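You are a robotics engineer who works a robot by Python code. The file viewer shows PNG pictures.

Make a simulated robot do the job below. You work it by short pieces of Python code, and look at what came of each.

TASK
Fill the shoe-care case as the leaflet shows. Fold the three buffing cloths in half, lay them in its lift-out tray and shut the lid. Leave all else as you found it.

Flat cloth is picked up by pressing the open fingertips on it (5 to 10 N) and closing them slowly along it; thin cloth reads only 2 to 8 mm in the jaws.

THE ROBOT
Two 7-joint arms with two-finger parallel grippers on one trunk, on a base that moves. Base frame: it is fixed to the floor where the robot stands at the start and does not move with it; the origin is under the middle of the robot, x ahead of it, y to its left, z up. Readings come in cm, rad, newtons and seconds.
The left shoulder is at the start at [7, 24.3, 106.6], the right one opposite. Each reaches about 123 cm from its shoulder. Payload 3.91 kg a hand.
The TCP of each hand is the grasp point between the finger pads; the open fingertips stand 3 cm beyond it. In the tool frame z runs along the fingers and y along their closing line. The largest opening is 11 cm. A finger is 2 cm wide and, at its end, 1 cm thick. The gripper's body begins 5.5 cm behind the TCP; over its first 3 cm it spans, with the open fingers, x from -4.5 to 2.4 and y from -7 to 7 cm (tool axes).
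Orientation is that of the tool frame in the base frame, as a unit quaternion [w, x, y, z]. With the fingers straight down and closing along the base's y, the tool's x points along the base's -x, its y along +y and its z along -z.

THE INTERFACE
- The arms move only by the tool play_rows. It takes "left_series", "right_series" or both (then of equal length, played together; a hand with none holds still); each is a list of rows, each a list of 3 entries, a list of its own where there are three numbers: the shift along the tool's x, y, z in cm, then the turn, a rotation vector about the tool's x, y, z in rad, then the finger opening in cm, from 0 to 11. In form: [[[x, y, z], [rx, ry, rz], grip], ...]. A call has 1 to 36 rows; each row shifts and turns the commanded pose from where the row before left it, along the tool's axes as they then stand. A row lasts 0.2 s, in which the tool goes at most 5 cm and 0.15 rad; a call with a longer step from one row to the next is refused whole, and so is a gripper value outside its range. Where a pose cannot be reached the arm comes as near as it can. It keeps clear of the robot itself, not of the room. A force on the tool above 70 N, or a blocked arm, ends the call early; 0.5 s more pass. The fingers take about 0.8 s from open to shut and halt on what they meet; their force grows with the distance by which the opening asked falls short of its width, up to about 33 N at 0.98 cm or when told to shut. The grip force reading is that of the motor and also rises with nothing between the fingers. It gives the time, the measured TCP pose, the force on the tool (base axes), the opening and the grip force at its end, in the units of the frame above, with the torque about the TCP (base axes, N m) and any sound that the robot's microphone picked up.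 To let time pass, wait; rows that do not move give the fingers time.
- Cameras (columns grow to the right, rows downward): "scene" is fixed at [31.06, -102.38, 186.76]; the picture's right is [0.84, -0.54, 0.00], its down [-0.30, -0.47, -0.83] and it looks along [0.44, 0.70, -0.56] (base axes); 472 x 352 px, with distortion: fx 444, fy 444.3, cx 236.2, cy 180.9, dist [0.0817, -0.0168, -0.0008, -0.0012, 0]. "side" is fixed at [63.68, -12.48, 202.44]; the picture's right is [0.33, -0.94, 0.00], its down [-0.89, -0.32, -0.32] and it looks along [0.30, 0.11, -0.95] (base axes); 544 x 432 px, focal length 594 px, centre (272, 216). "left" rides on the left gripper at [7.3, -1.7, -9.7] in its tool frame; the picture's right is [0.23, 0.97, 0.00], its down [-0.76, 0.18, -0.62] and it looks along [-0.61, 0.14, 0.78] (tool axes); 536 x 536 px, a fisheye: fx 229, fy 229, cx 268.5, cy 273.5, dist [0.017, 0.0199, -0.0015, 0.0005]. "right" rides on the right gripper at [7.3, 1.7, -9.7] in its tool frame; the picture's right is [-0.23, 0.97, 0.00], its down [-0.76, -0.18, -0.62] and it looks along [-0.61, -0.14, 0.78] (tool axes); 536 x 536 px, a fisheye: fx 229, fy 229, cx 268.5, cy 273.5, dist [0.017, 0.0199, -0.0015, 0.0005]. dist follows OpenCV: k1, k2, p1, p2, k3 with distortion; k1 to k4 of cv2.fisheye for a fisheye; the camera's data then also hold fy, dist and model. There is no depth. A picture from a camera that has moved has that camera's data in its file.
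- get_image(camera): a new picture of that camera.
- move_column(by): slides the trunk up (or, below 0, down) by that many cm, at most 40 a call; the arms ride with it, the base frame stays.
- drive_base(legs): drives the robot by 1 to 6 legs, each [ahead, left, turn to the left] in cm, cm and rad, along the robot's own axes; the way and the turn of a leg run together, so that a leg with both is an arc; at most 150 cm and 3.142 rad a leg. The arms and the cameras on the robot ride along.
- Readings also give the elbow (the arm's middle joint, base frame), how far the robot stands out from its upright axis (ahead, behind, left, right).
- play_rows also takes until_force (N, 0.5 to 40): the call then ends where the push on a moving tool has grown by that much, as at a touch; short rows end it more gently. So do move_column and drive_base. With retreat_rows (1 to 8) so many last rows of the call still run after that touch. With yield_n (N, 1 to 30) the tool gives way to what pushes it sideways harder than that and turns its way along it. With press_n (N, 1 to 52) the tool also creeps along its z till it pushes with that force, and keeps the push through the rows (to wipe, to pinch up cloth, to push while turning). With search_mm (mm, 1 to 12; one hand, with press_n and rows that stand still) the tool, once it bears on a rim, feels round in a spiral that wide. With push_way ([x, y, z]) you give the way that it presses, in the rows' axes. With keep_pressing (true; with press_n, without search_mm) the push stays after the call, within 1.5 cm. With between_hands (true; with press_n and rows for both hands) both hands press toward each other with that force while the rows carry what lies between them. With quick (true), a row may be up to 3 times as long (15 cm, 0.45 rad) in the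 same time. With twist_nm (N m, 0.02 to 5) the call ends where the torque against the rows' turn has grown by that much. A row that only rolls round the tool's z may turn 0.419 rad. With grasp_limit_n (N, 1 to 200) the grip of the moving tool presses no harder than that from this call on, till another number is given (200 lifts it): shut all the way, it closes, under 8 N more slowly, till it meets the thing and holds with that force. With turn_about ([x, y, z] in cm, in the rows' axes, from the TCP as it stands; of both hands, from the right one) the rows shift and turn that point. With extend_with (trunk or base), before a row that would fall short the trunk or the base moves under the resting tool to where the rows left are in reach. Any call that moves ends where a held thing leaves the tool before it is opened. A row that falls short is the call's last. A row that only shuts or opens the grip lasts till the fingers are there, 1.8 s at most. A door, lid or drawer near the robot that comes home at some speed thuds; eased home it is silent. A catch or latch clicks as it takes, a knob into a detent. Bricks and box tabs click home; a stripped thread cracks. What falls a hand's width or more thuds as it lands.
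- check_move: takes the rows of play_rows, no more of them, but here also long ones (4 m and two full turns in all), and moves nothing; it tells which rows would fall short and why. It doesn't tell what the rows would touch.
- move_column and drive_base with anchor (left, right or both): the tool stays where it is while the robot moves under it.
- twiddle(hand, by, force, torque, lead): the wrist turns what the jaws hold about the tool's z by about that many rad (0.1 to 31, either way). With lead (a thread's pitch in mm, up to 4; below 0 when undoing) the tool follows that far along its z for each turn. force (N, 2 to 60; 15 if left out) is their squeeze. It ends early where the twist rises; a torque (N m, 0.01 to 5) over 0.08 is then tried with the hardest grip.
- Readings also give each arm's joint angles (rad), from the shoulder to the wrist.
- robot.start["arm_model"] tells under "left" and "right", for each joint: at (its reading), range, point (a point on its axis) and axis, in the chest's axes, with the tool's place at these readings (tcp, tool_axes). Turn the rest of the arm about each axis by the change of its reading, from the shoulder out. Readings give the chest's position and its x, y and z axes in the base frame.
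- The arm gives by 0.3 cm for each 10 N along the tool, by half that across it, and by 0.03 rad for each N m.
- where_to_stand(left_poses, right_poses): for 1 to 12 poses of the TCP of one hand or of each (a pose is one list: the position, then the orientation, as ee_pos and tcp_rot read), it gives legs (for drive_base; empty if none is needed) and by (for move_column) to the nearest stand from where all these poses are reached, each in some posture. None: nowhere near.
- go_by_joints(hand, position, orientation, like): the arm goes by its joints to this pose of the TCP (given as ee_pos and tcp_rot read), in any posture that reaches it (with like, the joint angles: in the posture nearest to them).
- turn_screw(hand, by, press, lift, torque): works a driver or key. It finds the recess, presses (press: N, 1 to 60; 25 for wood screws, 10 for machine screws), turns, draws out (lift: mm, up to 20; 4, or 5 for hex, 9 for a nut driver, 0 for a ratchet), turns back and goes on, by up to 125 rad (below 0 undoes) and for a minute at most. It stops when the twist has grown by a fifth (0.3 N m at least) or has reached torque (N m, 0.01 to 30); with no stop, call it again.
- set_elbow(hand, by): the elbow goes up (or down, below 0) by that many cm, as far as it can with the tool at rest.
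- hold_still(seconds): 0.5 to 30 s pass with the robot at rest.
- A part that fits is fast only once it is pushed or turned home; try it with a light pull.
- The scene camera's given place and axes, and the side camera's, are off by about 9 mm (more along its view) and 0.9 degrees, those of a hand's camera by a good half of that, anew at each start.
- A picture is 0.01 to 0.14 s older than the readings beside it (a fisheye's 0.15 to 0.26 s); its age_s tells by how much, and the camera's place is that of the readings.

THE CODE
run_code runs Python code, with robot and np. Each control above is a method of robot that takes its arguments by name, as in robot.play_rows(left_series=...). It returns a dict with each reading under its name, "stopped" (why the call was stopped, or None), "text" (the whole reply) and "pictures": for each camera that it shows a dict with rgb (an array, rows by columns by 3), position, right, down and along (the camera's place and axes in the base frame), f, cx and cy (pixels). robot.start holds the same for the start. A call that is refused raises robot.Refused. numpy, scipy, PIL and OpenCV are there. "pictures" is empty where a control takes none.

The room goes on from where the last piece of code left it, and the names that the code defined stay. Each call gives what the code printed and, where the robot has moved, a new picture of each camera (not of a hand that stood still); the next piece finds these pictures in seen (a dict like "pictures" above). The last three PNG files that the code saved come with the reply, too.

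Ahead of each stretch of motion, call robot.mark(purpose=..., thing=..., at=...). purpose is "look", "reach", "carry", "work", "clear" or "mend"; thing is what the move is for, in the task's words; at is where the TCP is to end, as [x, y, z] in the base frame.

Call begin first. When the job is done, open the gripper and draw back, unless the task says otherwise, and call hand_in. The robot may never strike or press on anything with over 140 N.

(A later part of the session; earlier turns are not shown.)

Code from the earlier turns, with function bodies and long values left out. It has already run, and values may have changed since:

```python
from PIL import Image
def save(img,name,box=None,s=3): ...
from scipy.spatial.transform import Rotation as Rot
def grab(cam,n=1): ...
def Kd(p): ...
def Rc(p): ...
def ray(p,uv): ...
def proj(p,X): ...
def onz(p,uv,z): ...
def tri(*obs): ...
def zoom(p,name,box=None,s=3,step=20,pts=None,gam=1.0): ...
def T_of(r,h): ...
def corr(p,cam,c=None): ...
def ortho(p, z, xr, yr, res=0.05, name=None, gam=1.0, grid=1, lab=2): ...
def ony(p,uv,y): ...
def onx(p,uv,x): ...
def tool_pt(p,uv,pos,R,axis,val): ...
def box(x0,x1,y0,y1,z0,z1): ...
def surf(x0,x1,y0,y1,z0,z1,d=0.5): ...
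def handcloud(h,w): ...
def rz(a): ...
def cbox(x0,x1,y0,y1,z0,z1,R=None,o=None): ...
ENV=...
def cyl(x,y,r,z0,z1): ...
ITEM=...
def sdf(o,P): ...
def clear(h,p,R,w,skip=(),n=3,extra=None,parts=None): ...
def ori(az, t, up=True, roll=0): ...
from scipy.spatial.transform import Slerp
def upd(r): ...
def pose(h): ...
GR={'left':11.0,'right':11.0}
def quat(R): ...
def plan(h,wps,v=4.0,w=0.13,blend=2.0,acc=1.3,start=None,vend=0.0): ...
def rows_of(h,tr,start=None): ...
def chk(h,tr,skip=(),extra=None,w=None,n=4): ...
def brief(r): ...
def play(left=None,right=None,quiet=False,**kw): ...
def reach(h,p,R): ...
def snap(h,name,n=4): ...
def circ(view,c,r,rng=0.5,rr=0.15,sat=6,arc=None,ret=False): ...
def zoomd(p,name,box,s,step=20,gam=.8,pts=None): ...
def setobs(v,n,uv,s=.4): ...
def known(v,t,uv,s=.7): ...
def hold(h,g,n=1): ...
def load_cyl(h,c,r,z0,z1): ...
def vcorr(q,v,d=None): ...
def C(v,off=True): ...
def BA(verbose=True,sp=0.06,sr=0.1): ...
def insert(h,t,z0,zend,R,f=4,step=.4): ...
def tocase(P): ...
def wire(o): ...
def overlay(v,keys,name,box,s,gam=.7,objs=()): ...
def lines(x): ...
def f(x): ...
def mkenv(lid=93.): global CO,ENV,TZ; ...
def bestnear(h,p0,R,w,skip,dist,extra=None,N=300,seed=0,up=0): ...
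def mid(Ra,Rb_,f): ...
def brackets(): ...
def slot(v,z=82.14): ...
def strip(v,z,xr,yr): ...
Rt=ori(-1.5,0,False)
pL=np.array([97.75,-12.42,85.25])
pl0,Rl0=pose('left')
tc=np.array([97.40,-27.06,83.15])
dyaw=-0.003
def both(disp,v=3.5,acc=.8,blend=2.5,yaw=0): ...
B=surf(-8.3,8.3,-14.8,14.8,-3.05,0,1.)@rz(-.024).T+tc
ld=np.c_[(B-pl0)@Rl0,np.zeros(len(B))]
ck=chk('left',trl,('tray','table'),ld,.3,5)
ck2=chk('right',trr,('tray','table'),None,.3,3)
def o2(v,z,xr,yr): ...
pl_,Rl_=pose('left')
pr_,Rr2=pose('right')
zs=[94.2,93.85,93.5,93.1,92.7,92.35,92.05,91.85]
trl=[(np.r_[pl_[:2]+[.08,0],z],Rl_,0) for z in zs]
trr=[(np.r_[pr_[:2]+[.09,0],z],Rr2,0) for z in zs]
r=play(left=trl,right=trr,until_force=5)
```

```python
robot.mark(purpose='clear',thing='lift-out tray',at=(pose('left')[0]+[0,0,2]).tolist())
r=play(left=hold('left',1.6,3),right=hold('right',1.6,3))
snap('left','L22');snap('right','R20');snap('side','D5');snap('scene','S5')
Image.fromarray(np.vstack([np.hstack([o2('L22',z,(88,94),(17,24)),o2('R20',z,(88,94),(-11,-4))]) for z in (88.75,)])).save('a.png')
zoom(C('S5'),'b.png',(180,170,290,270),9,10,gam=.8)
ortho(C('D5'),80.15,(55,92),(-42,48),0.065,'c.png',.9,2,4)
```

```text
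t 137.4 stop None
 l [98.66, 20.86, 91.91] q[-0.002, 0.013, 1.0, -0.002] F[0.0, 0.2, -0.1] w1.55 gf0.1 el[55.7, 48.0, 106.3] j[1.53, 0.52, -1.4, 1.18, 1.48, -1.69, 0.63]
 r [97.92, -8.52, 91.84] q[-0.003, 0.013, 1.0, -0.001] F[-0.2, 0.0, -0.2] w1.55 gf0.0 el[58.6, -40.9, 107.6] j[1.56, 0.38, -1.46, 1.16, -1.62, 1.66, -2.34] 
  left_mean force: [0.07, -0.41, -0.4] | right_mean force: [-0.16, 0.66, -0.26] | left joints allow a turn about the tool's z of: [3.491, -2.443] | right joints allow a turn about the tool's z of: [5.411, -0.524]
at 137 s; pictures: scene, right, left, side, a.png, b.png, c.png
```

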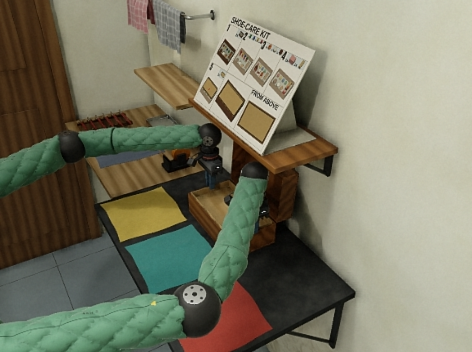

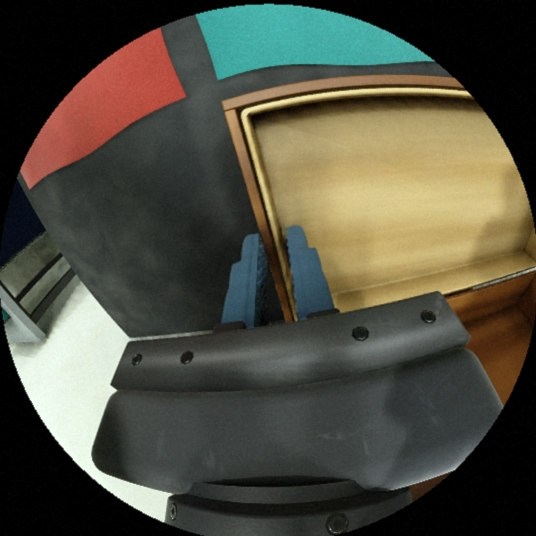

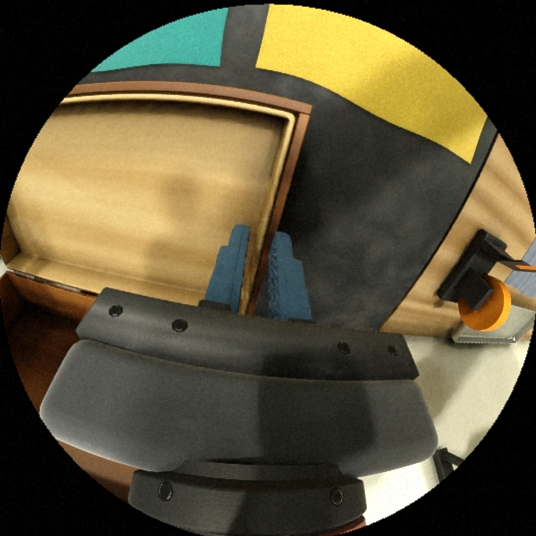

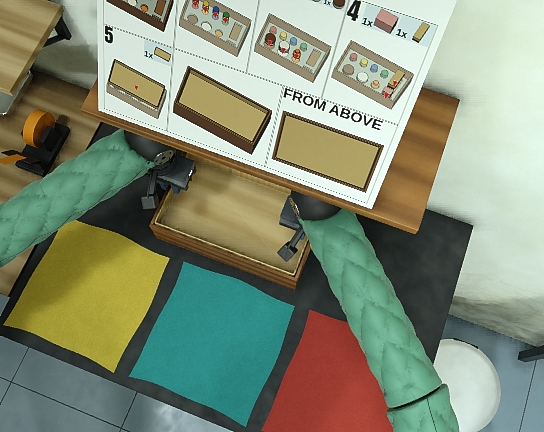

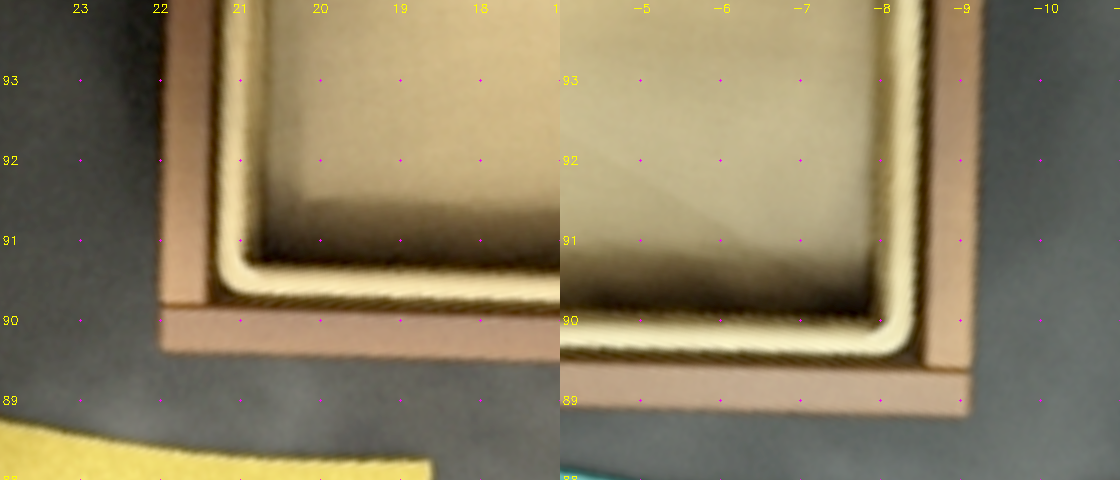

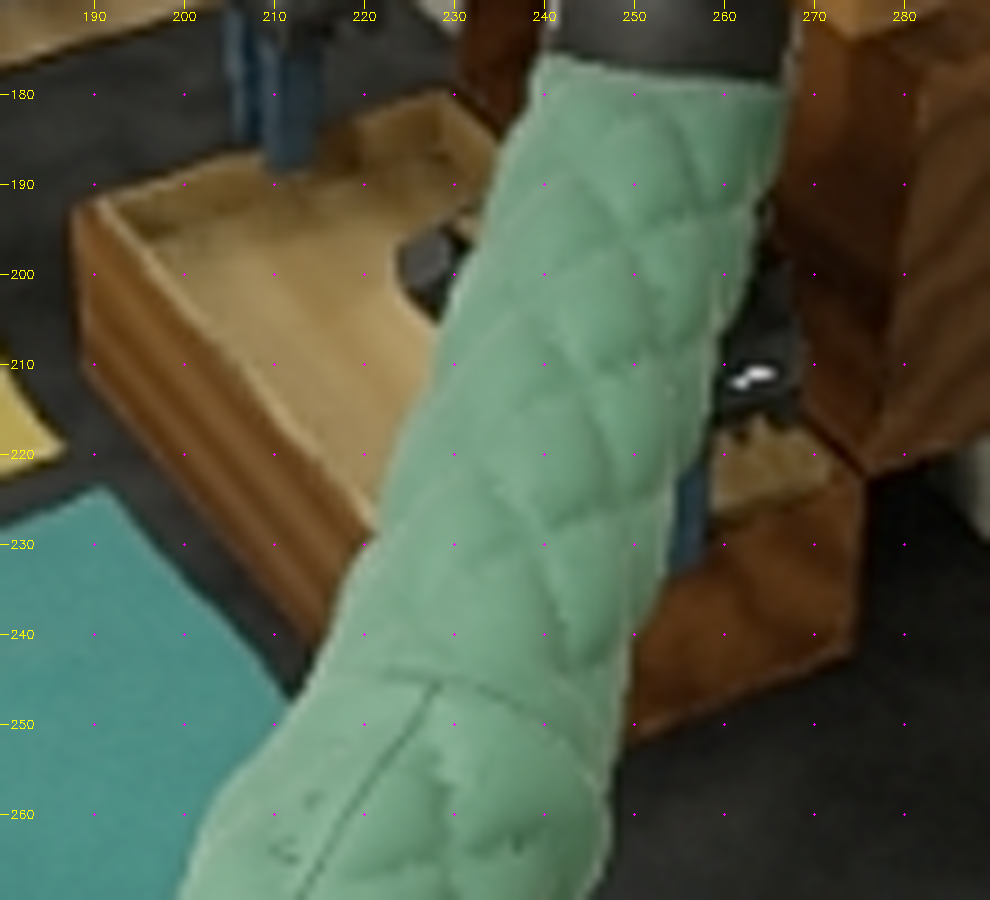

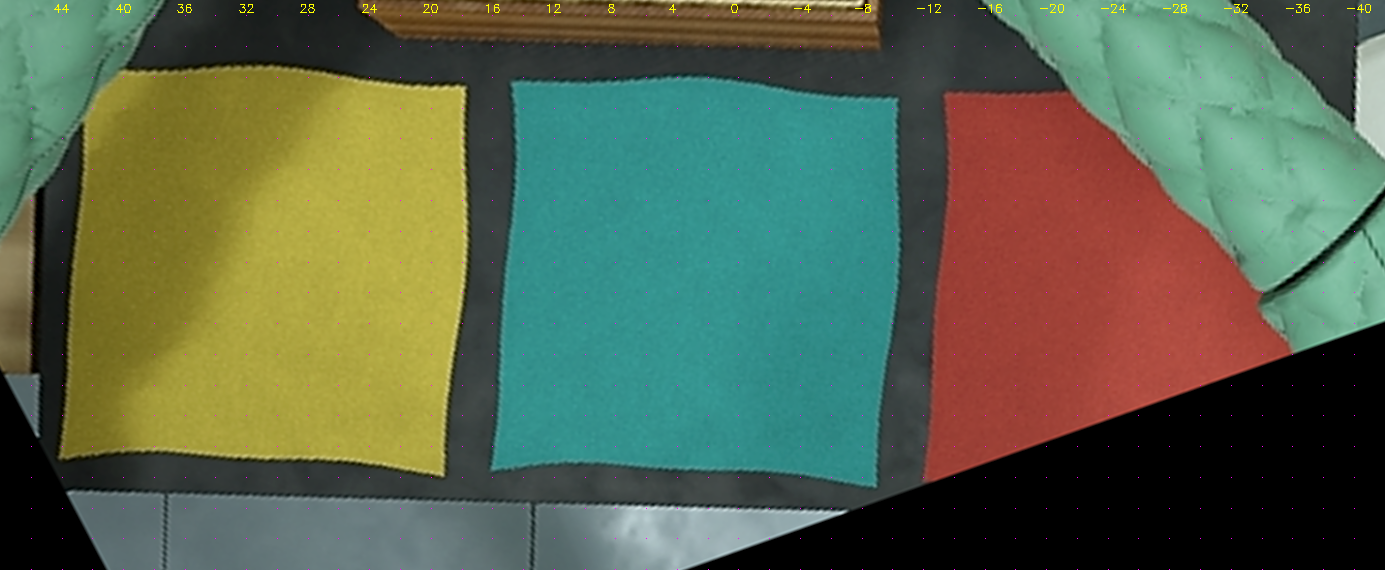

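```python
ENV['tray']=cbox(.7,17.5,.8,30.5,86.0,86.4)
for k,b in dict(tF=(.7,1.1,.8,30.5),tB=(17.1,17.5,.8,30.5),tR=(.7,17.5,.8,1.2),tL=(.7,17.5,30.1,30.5)).items(): ENV[k]=cbox(*b,86,89.1)
ITEM.clear()
def sync(wl,wr,**k):
    a=plan('left',wl,**k);b=plan('right',wr,**k);N=max(len(a),len(b))
    def rs(t,h):
        if len(t)==N: return t
        p,R=pose(h);t=[(p,R,GR[h])]+t;s=np.linspace(0,1,len(t));u=np.linspace(0,1,N+1)[1:]
        P=np.array([x[0] for x in t]);Q=Slerp(s,Rot.from_matrix([x[1] for x in t]))(u).as_matrix();G=np.interp(u,s,[x[2] for x in t])
        return [(np.array([np.interp(x,s,P[:,j]) for j in range(3)]),Q[i],float(G[i])) for i,x in enumerate(u)]
    return rs(a,'left'),rs(b,'right')
def handgap(tl,tr):
    out=99
    for (p,R,g),(q,Q,g2) in zip(tl,tr):
        A=np.vstack(list(handcloud('left',5).values()))[::7];B=np.vstack(list(handcloud('right',5).values()))[::7]
        A=np.vstack([A,handcloud('left',5)['wrist'],handcloud('left',5)['cam']]);B=np.vstack([B,handcloud('right',5)['wrist'],handcloud('right',5)['cam']])
        d=np.linalg.norm((p+A[:,:3]@R.T)[:,None]-(q+B[:,:3]@Q.T)[None],axis=2)-A[:,3:4]-B[None,:,3];out=min(out,d.min())
    return round(out,2)
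Rc_=ori(-92.7,0,False)
gL=np.array([74.2,12.5,83.9]);gR=np.array([73.25,-7.8,83.9])
pl_,Rl_=pose('left');pr_,Rr2=pose('right')
trl,trr=sync([(pl_+[-.3,0,2.2],Rl_,1.8),((88,18,94.3),mid(Rl_,Rc_,.4),4),(gL+[1.5,.5,6],Rc_,5),(gL,Rc_,5)],[(pr_+[-.3,0,2.2],Rr2,1.8),((87,-8.3,94.3),mid(Rr2,Rc_,.4),4),(gR+[1.5,0,6],Rc_,5),(gR,Rc_,5)],blend=2)
print(len(trl),chk('left',trl[1:]),chk('right',trr[1:]),handgap(trl,trr))
txt=robot.check_move(left_series=rows_of('left',trl),right_series=rows_of('right',trr))['text'];print(txt);assert 'every row' in txt
robot.mark(purpose='reach',thing='teal buffing cloth',at=gL.tolist())
r=play(left=trl,right=trr)
```

```text
18 [(0.8, 'table', 'finger', 16), (1.92, 'cF', 'finger', 6), (1.99, 'tF', 'finger', 6), (2.05, 'tL', 'finger', 0)] [(0.8, 'table', 'finger', 16), (2.03, 'cF', 'finger', 6), (2.04, 'tR', 'finger', 0), (2.08, 'tF', 'finger', 5)] 5.66
every row is in reach
t 142.1 stop None
 l [74.21, 12.58, 83.83] q[0.002, 0.724, 0.69, -0.001] F[0.0, 0.2, 0.0] w4.95 gf0.0 el[49.9, 56.9, 100.79] j[1.42, 0.71, -1.44, 1.88, 1.47, -1.63, -0.46]
 r [73.32, -7.67, 83.74] q[0.0, 0.724, 0.69, 0.001] F[-0.1, 0.0, -0.3] w5.12 gf0.0 el[52.3, -53.6, 101.6] j[1.45, 0.64, -1.48, 1.88, -1.67, 1.61, -0.29] 
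  left joints allow a turn about the tool's z of: [2.443, -3.491] | right joints allow a turn about the tool's z of: [3.316, -2.618]
at 142 s; pictures: scene, right, left, side
```

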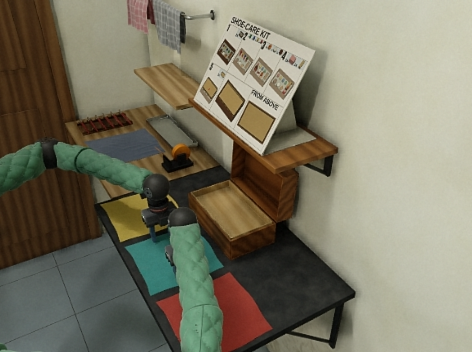

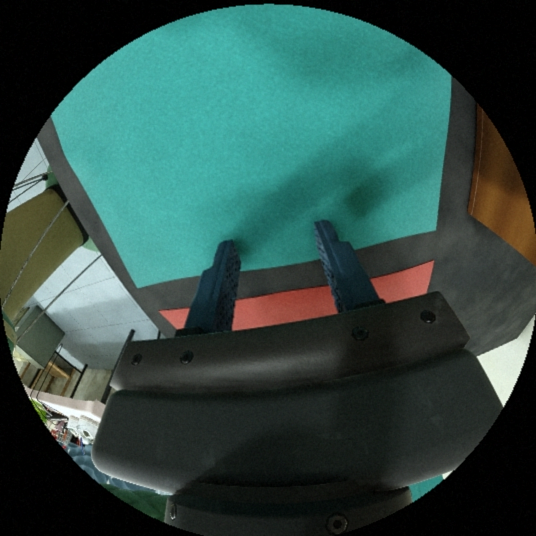

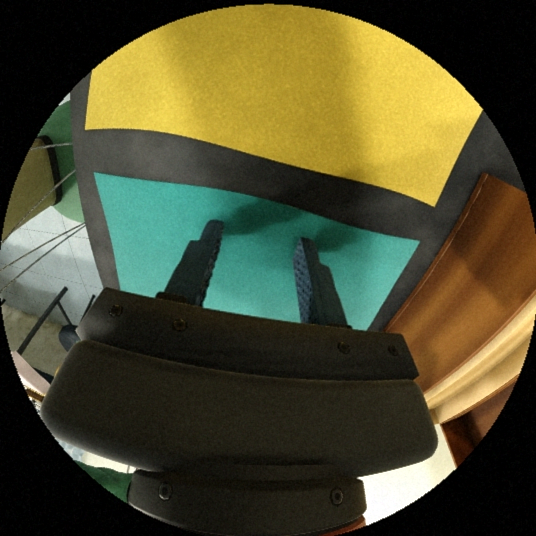

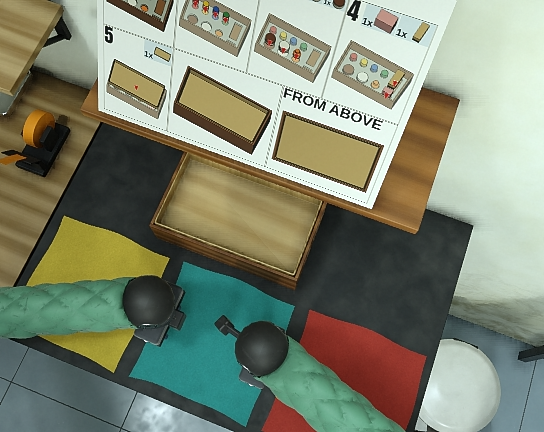

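```python
cL=snap('left','L23');cR=snap('right','R21')
print(onz(cL,[(94,172),(420,241)],80.2),onz(cR,[(137,288),(437,229)],80.2))
def pinch(w0=5,f=7):
    gs=[w0]*5+list(np.linspace(w0,0,12)[1:])+[0,0]
    rows=[[[0,0,0],[0,0,0],float(g)] for g in gs]
    r=upd(robot.play_rows(left_series=rows,right_series=rows,press_n=f,grasp_limit_n=200));GR['left']=GR['right']=0;brief(r);return r
robot.mark(purpose='work',thing='teal buffing cloth',at=[74.2,12.5,83.2])
r=pinch()
```

```text
[[61.77 16.18 80.2 ]
 [86.69 14.87 80.2 ]] [[60.64 -8.64 80.2 ]
 [85.84 -9.83 80.2 ]]
t 147.5 stop stopped in row 15 (left hand): the held thing left the tool; the commanded pose is now the measured one
 l [74.21, 12.57, 83.17] q[0.0, 0.725, 0.689, 0.004] F[0.6, 0.3, 1.7] w0.49 gf0.1 el[49.9, 56.8, 100.5] j[1.42, 0.71, -1.45, 1.88, 1.45, -1.63, -0.46]
 r [73.28, -7.65, 83.2] q[0.0, 0.724, 0.69, 0.001] F[0.0, 0.4, 1.7] w0.49 gf0.0 el[52.3, -53.6, 101.3] j[1.44, 0.64, -1.48, 1.88, -1.67, 1.61, -0.29] 
  left_mean force: [-0.17, 0.13, 6.18] | right_mean force: [-1.48, 0.16, 6.26] | left joints allow a turn about the tool's z of: [2.443, -3.491] | right joints allow a turn about the tool's z of: [3.316, -2.618] | stopped in row 15 (left hand): the held thing left the tool; the commanded pose is now the measured one
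at 147 s; pictures: scene, right, left, side
```

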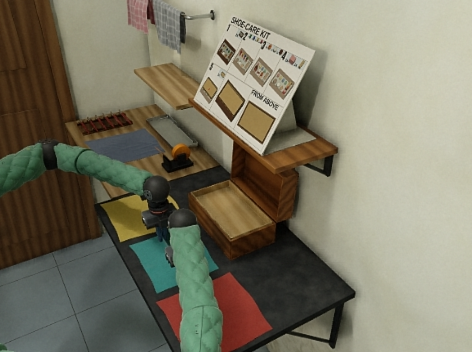

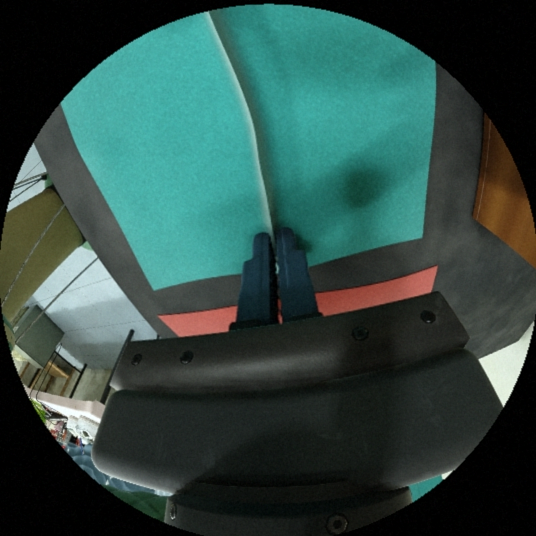

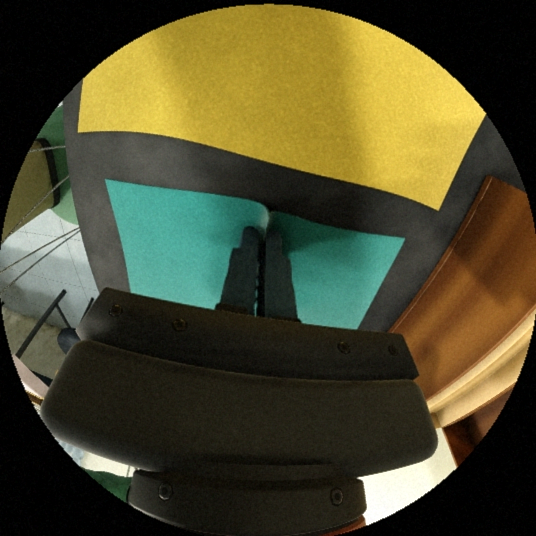

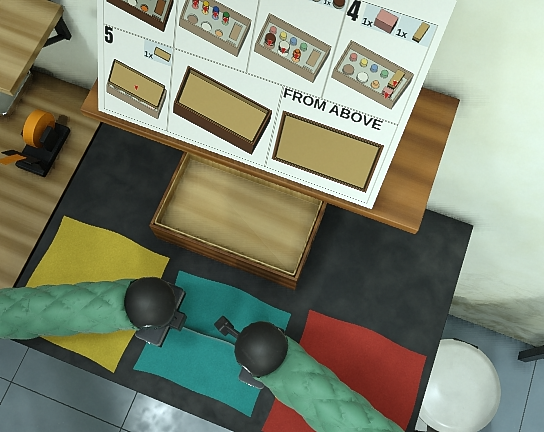

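```python
rows=[[[0,0,0],[0,0,0],0.0]]*2
r=upd(robot.play_rows(left_series=rows,right_series=rows));brief(r)
cL=snap('left','L24');cR=snap('right','R22');cD=snap('side','D6')
print(onz(cL,[(105,179.5),(406,238)],80.2),onz(cR,[(156,290),(423,238)],80.2))
zoom(cL,'a.png',(180,170,350,320),6,10,gam=.6);zoom(cR,'b.png',(180,150,350,320),6,10,gam=.6)
```

```text
t 148.3 stop None
 l [74.24, 12.58, 83.17] q[-0.001, 0.725, 0.689, 0.003] F[-0.9, 0.0, 1.4] w0.23 gf33.4 el[49.9, 56.8, 100.5] j[1.42, 0.71, -1.45, 1.88, 1.45, -1.63, -0.46]
 r [73.31, -7.64, 83.21] q[0.0, 0.724, 0.69, 0.0] F[-0.2, -0.6, 0.9] w0.23 gf32.8 el[52.3, -53.5, 101.3] j[1.44, 0.64, -1.48, 1.88, -1.67, 1.61, -0.29] 
  left_mean force: [0.2, 0.12, 1.33] | right_mean force: [-0.26, 0.55, 0.91] | left joints allow a turn about the tool's z of: [2.443, -3.491] | right joints allow a turn about the tool's z of: [3.316, -2.618]
[[63.24 15.89 80.2 ]
 [84.7  15.03 80.2 ]] [[62.92 -8.98 80.2 ]
 [84.18 -9.91 80.2 ]]
at 148 s; pictures: scene, side, a.png, b.png
```

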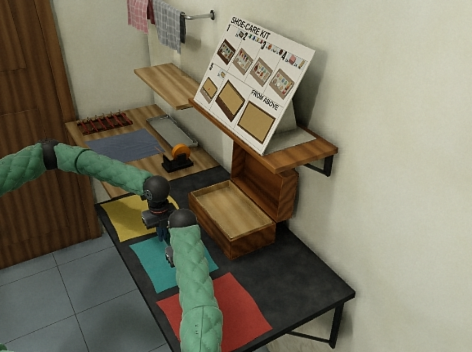

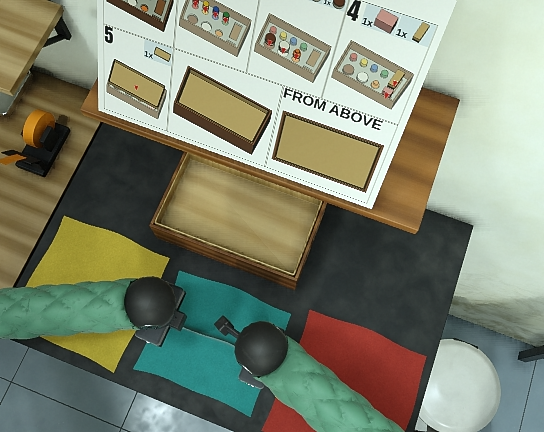

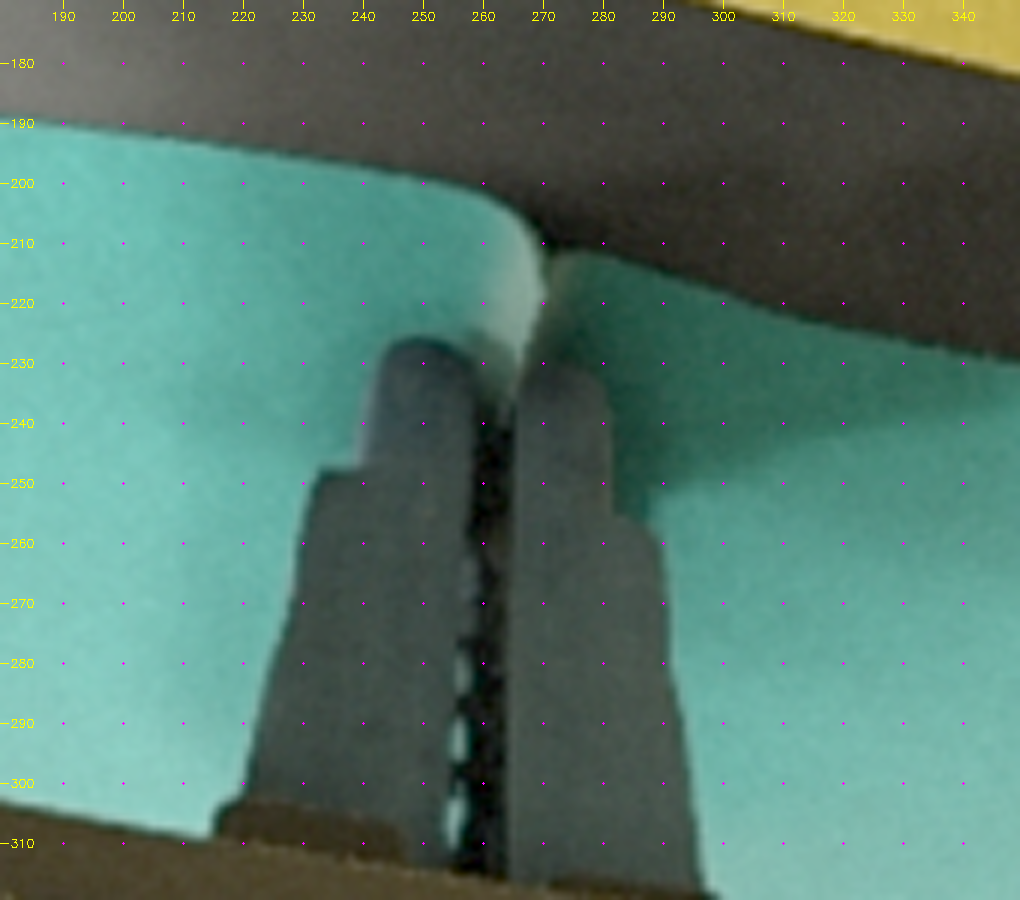

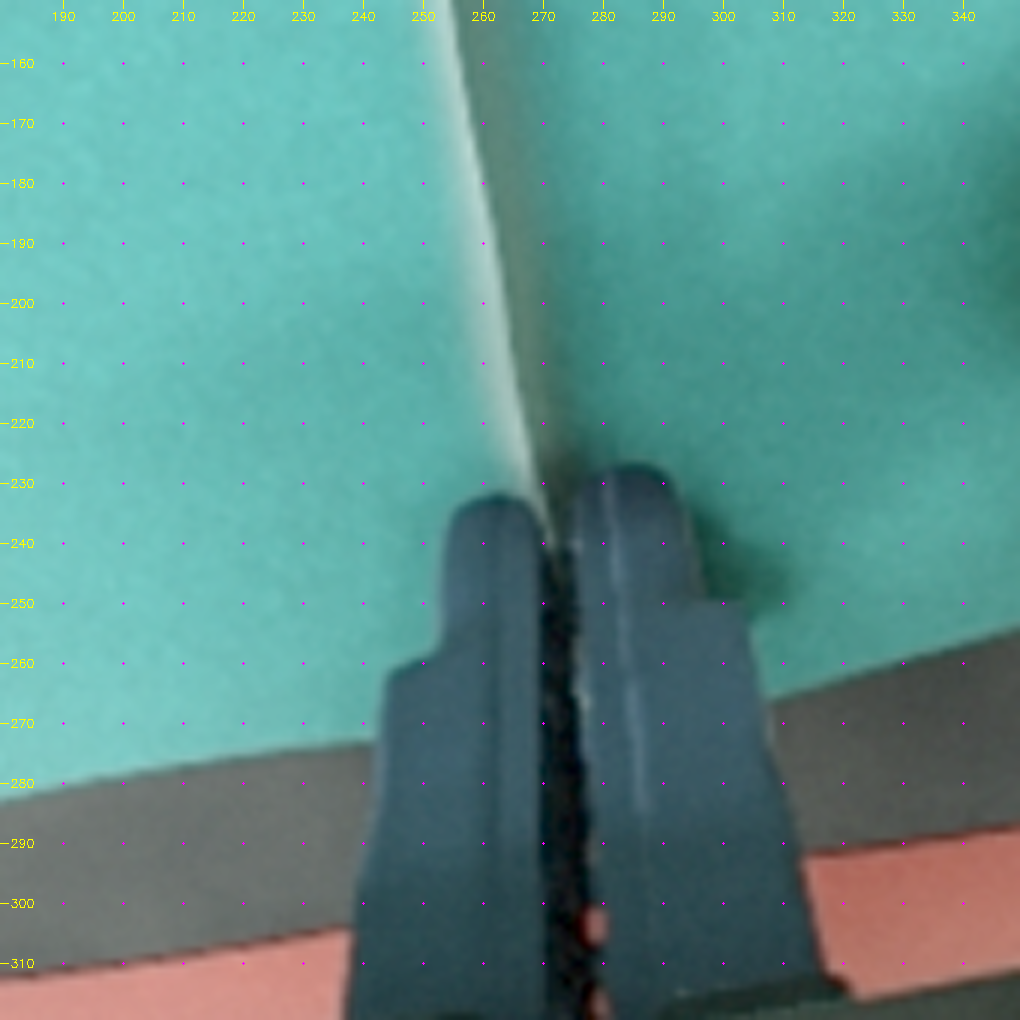

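```python
def tips(h):
    p,R=pose(h);return p+3*R[:,2]
def RT(t,yaw):  # closing across the fold, fingers leaning forward by t degrees
    return rz(np.radians(yaw))@Rot.from_rotvec([0,-np.radians(t),0]).as_matrix()@ori(-90,0,False)
def carry(wps,half,**k):
    """wps: (mid tip xyz, tilt, yaw, grip); both hands rigidly, 'half' apart from the middle"""
    m=(tips('left')+tips('right'))/2;Rm=pose('left')[1]
    T=plan('left',[(w[0],RT(w[1],w[2]),w[3] if len(w)>3 else None) for w in wps],start=(m,Rm,GR['left']),**k)
    e=[(tips(h)-(m+s*half*Rm[:,0]),Rm.T@pose(h)[1]) for h,s in(('left',1),('right',-1))]
    out=[]
    for j,s in enumerate((1,-1)):
        tr=[]
        for i,(q,Q,g) in enumerate(T):
            f=max(0,1-(i+1)/4);Qh=Q@Rot.from_rotvec(f*Rot.from_matrix(e[j][1]).as_rotvec()).as_matrix()
            tr.append((q+s*half*Q[:,0]+f*e[j][0]-3*Qh[:,2],Qh,g))
        out.append(tr)
    return out
m=(tips('left')+tips('right'))/2;half=np.linalg.norm(tips('left')-tips('right'))/2;print(m,half)
trl,trr=carry([(m+[0,0,9],0,-2.7),(m+[1,.5,14],8,-2.5),(np.array([81,4.5,100.3]),30,-1.8)],half,v=2.5,acc=.6,w=.1)
print(len(trl),chk('left',trl[2:]),chk('right',trr[2:]))
txt=robot.check_move(left_series=rows_of('left',trl),right_series=rows_of('right',trr))['text'];print(txt);assert 'every row' in txt
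robot.mark(purpose='work',thing='teal buffing cloth',at=trl[-1][0].tolist())
r=play(left=trl+trl[-1:]*2,right=trr+trr[-1:]*2)
cL=snap('left','L25');cR=snap('right','R23');cS=snap('scene','S6')
zoom(cS,'a.png',(100,110,280,280),6,10,gam=.8);zoom(cL,'b.png',(100,60,440,340),3.5,20,gam=.7)
```

```text
[73.78  2.48 80.19] 10.129277401734905
14 [(3.58, 'table', 'finger', 0), (10.18, 'cF', 'body', 0), (10.75, 'tF', 'body', 0), (11.81, 'tray', 'body', 0)] [(3.55, 'table', 'finger', 0), (10.56, 'cF', 'body', 0), (10.61, 'cR', 'body', 0), (11.14, 'tF', 'body', 0)]
every row is in reach
t 151.9 stop None
 l [79.71, 14.67, 102.88] q[0.188, 0.692, 0.673, 0.182] F[-0.3, -0.3, 0.0] w0.23 gf32.6 el[48.5, 59.1, 108.6] j[1.59, 0.77, -1.33, 1.97, 1.18, -1.57, -0.44]
 r [79.1, -5.64, 102.87] q[0.185, 0.695, 0.671, 0.182] F[-0.4, 0.2, -0.5] w0.23 gf32.7 el[53.1, -52.4, 111.5] j[1.65, 0.61, -1.42, 1.93, -1.96, 1.6, -0.26] 
  left_mean force: [-0.16, -0.25, 0.11] | right_mean force: [-0.33, 0.22, -0.45] | left joints allow a turn about the tool's z of: [2.618, -3.665] | right joints allow a turn about the tool's z of: [3.491, -2.793]
at 152 s; pictures: scene, right, left, side, a.png, b.png
```

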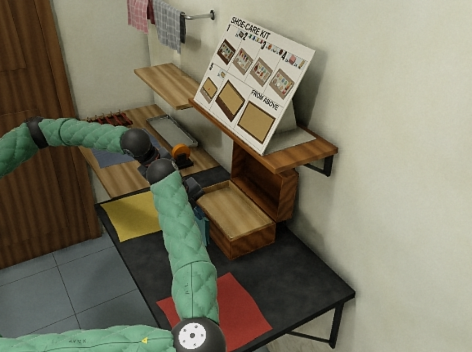

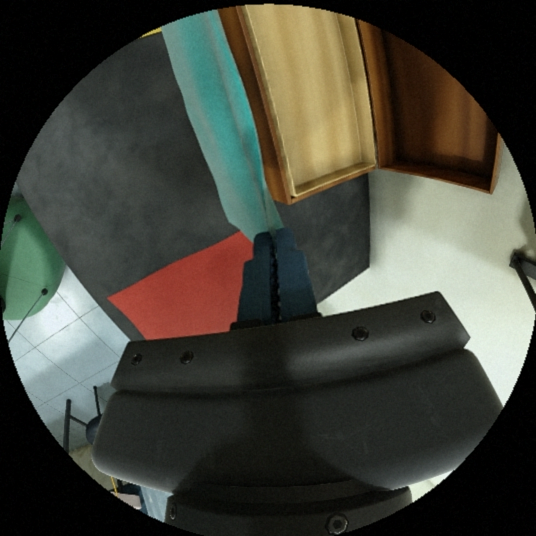

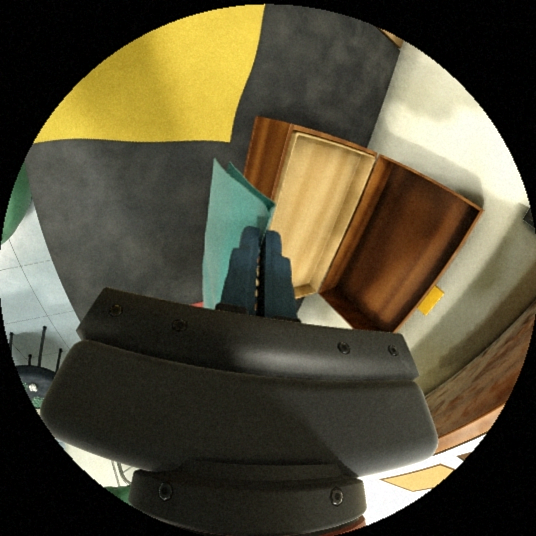

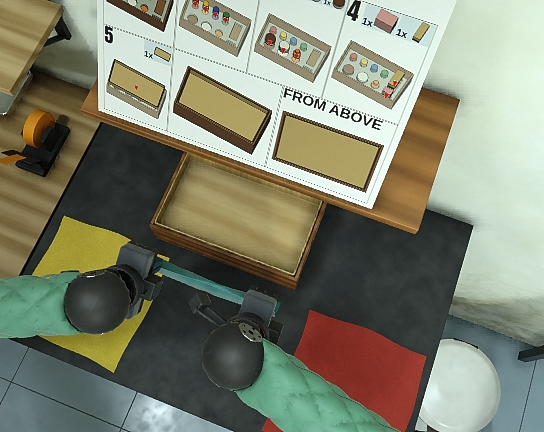

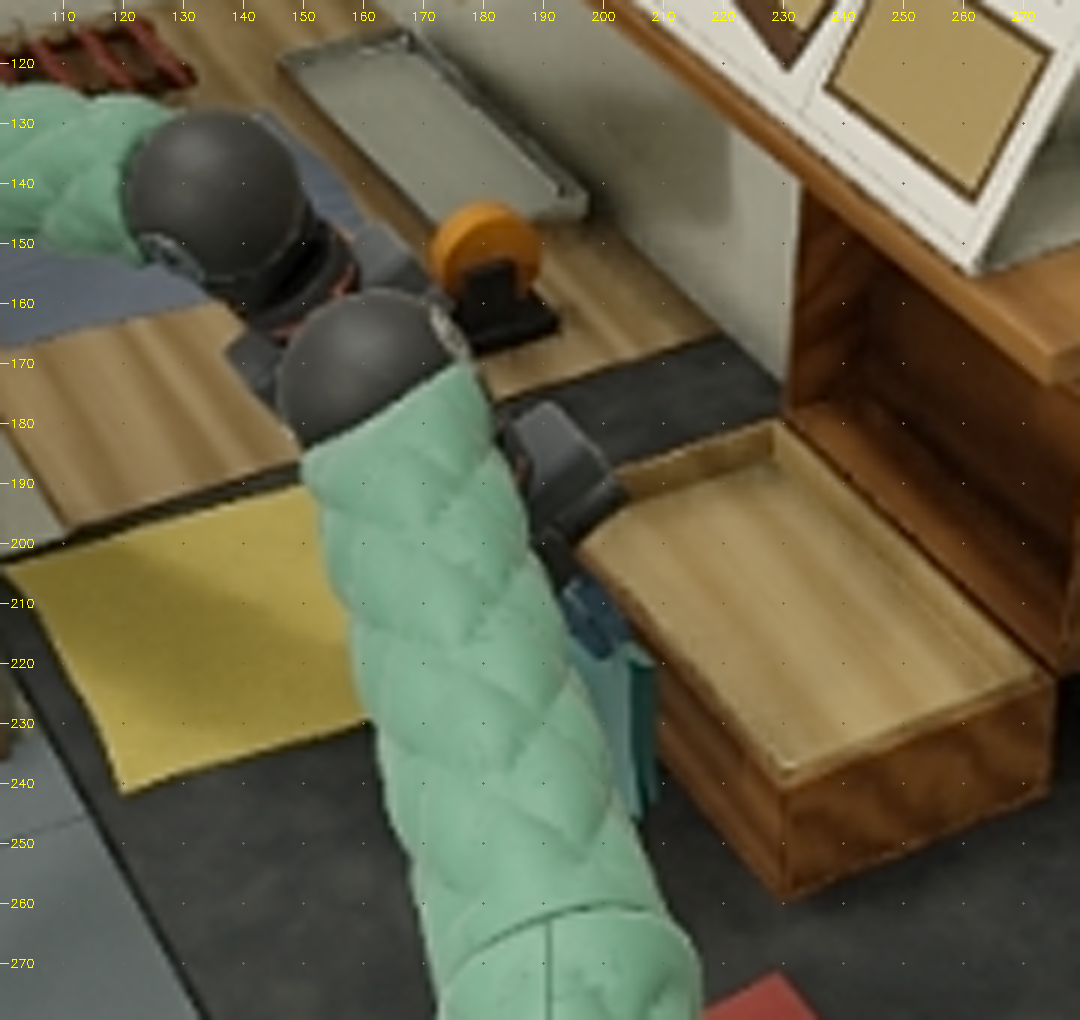

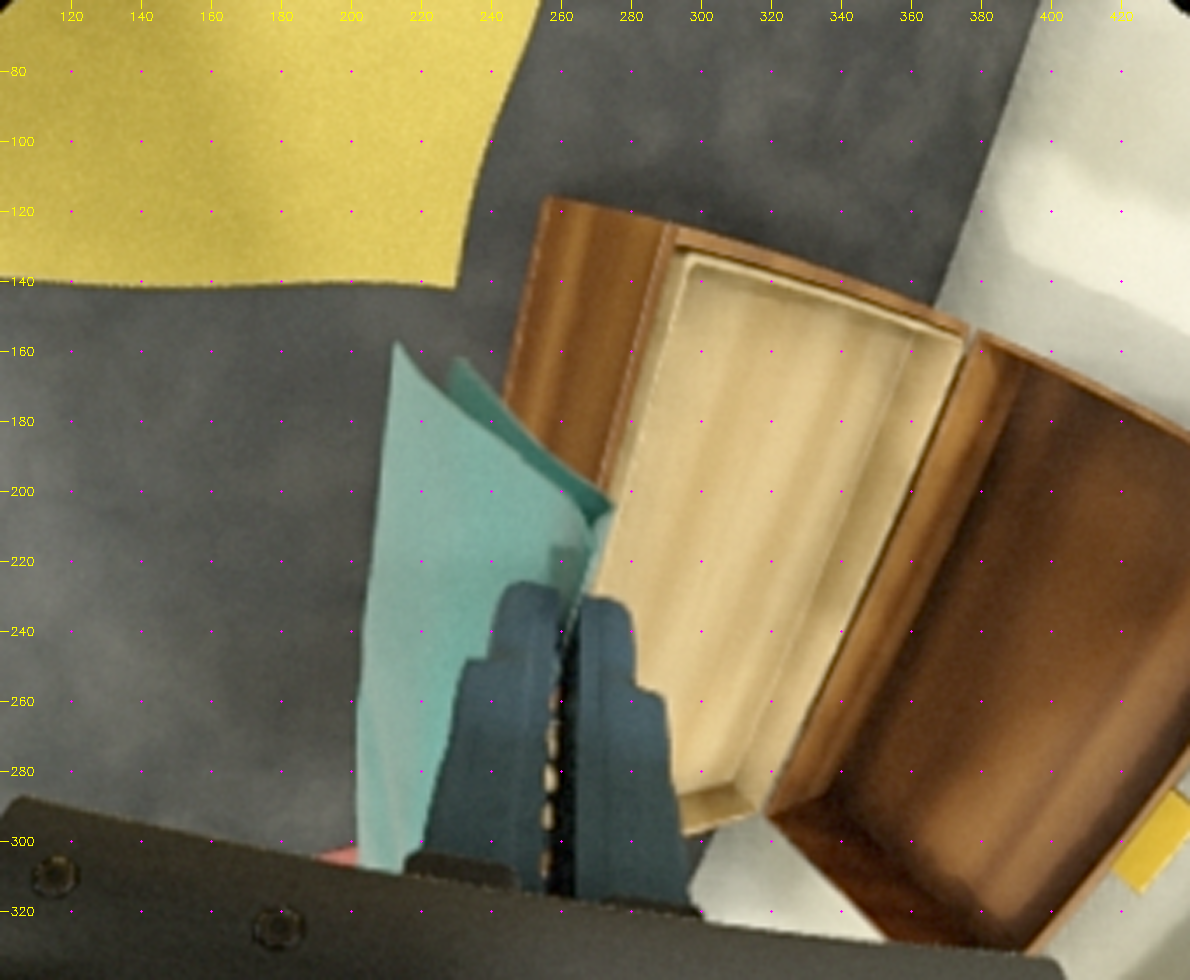

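```python
print(tips('left'),tips('right'))
for y in(17.2,17.8,18.4): print(y,ony(cL,[(213,157),(231,162),(275,205)],y).tolist())
for y in(-7.3,-8): print(y,ony(cS,[(206,245.7),(209,243),(208.5,219.5)],y).tolist(),ony(cR,[(229,223),(283,226)],y).tolist())
print('tab',onx(cL,[(418,305),(435,286),(445,292),(426,314)],108.5),tri((cL,(431,300)),(C('L0'),(120,465))))
zoom(cL,'a.png',(380,180,500,340),7,10,gam=.8)
zoom(cR,'b.png',(140,0,340,260),4.5,10,gam=.7)
```

```text
[ 81.22  14.62 100.29] [ 80.6   -5.68 100.27]
17.2 [[81.69791120131092, 17.2, 87.67145550350267], [82.9357851811547, 17.2, 89.73818812093586], [81.74482850506448, 17.2, 100.22650152125303]]
17.8 [[80.79123548979017, 17.8, 90.32580070136584], [81.88908900192155, 17.8, 92.15875760944449], [80.83284580517306, 17.8, 101.46069939864496]]
18.4 [[79.88455977826943, 18.4, 92.98014589922897], [80.8423928226884, 18.4, 94.57932709795311], [79.92086310528165, 18.4, 102.69489727603688]]
-7.3 [[80.97647857828674, -7.299999999999997, 89.06286014949339], [82.09038329157583, -7.299999999999997, 89.6775092900262], [82.16134756700197, -7.299999999999997, 99.28570065758662]] [[80.71168763027313, -7.300000000000001, 89.92952092916524], [83.74649607663936, -7.300000000000001, 95.9167676092085]]
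-8 [[80.6066189856973, -8.0, 89.78643002452147], [81.71222166327892, -8.0, 90.3964981276896], [81.7826570353424, -8.0, 99.93307874895727]] [[81.08496610701653, -8.0, 88.27439843376314], [84.34681132404698, -8.0, 94.70955646486209]]
tab [[108.5    4.14 106.99]
 [108.5    8.52 107.27]
 [108.5    8.89 109.05]
 [108.5    3.99 108.94]] (array([110.63,   5.26, 108.08]), [[0.2, 1.0], [1.0, -0.8]])
at 152 s; pictures: a.png, b.png
```

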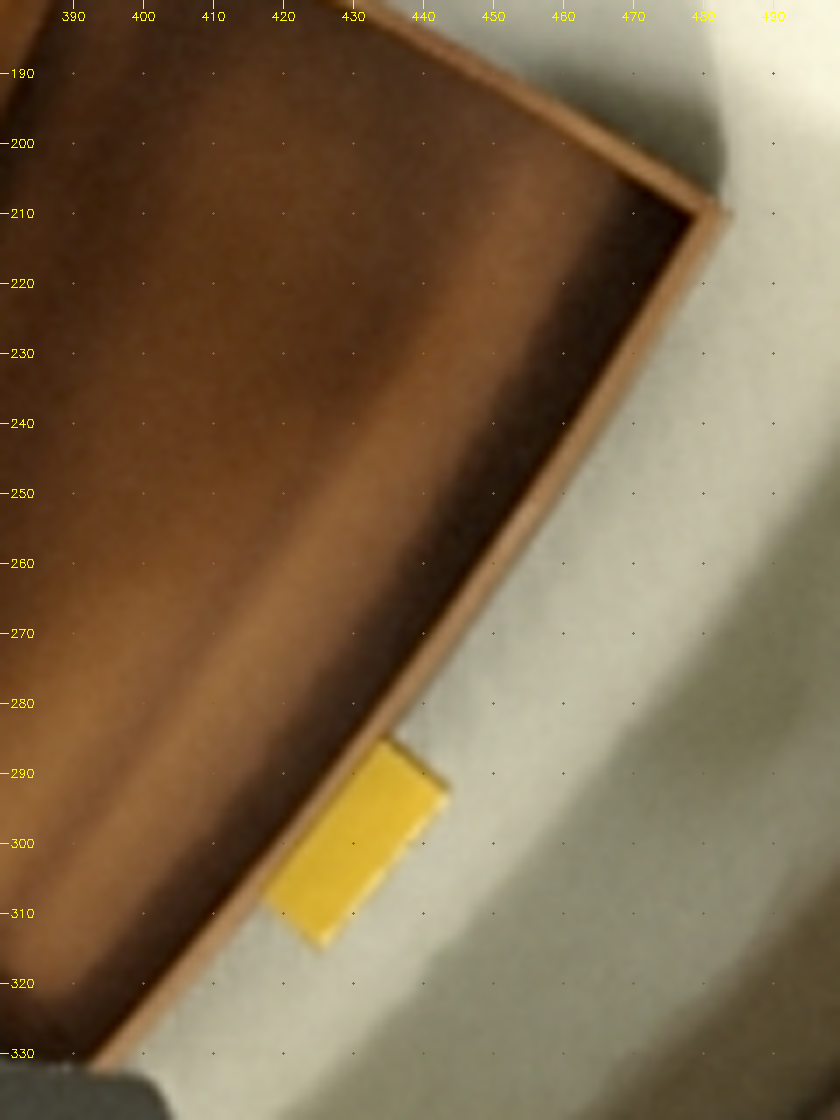

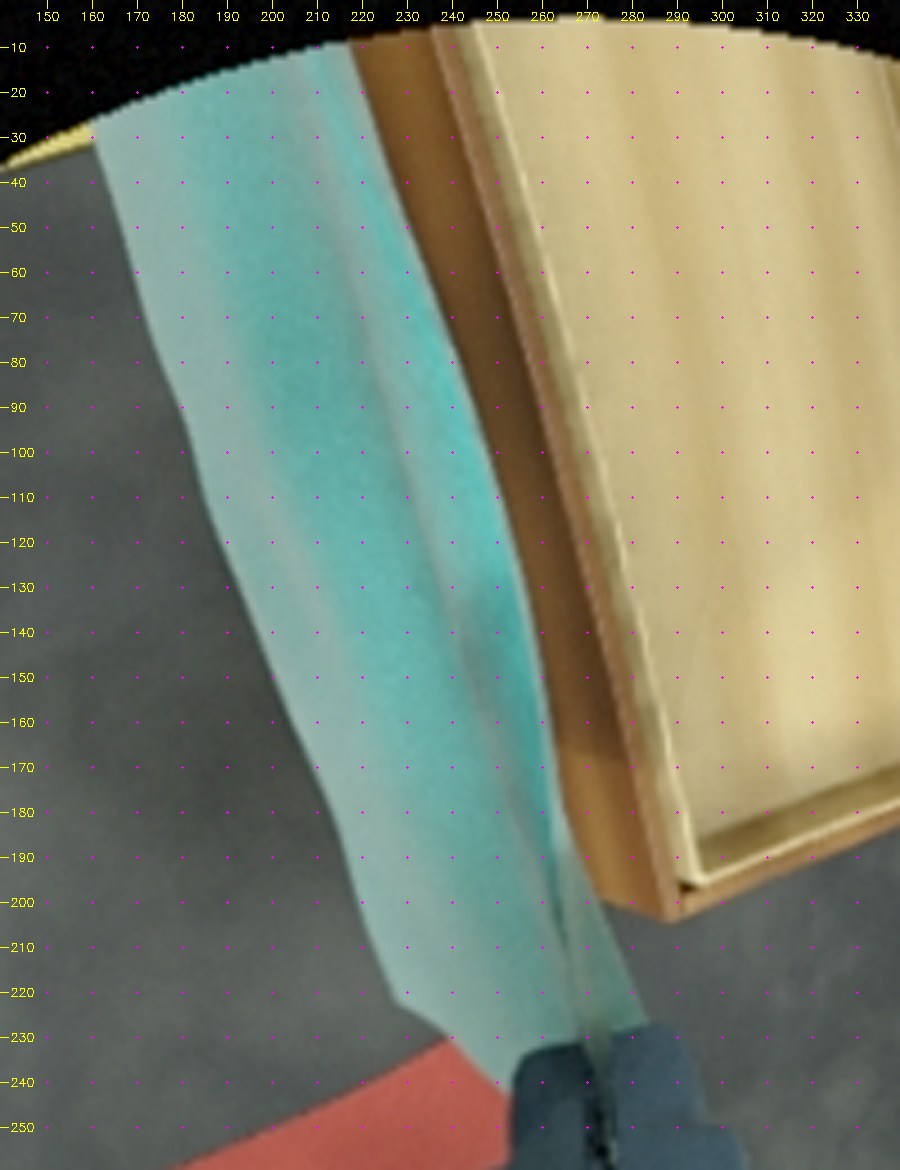

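```python
trl,trr=carry([(np.array([88,5.4,101.6]),42,-1.6),(np.array([101,5.9,101.3]),45,-1.6),(np.array([103.9,5.8,100.6]),45,-1.6),(np.array([103.7,5.8,98.0]),43,-1.6),(np.array([100.5,5.9,95.6]),39,-1.6)],half,v=2.2,acc=.35,w=.1,blend=1.2)
print(len(trl),chk('left',trl,w=.3),chk('right',trr,w=.3))
txt=robot.check_move(left_series=rows_of('left',trl),right_series=rows_of('right',trr))['text'];print(txt);assert 'every row' in txt
assert min(chk('left',trl,w=.3)[0][0],chk('right',trr,w=.3)[0][0])>1
robot.mark(purpose='carry',thing='teal buffing cloth',at=[93,16,90.6])
r=play(left=trl,right=trr)
cL=snap('left','L26');cR=snap('right','R24');cS=snap('scene','S7')
zoom(cS,'a.png',(170,140,300,270),7,10,gam=.8);zoom(cL,'b.png',(120,60,400,340),3.5,20,gam=.7)
```

```text
19 [(3.19, 'shelf', 'wrist', 12), (5.3, 'leaflet', 'wrist', 12), (5.54, 'lidL', 'finger', 13), (6.45, 'lidT', 'finger', 12)] [(3.2, 'shelf', 'wrist', 12), (5.2, 'lidR', 'finger', 13), (5.31, 'leaflet', 'wrist', 12), (6.46, 'lidT', 'finger', 12)]
every row is in reach
t 156.9 stop None
 l [98.93, 16.09, 97.89] q[0.239, 0.677, 0.656, 0.232] F[0.5, -0.2, 0.5] w0.23 gf33.1 el[52.8, 53.2, 105.5] j[1.52, 0.63, -1.37, 1.56, 0.98, -1.3, -0.66]
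 r [98.31, -4.12, 97.99] q[0.241, 0.673, 0.659, 0.235] F[-0.4, 0.1, -0.3] w0.23 gf32.8 el[57.0, -45.1, 108.4] j[1.59, 0.46, -1.47, 1.51, -2.18, 1.34, -0.46] 
  left joints allow a turn about the tool's z of: [2.443, -4.712] | right joints allow a turn about the tool's z of: [4.014, -2.618]
at 157 s; pictures: scene, right, left, side, a.png, b.png
```

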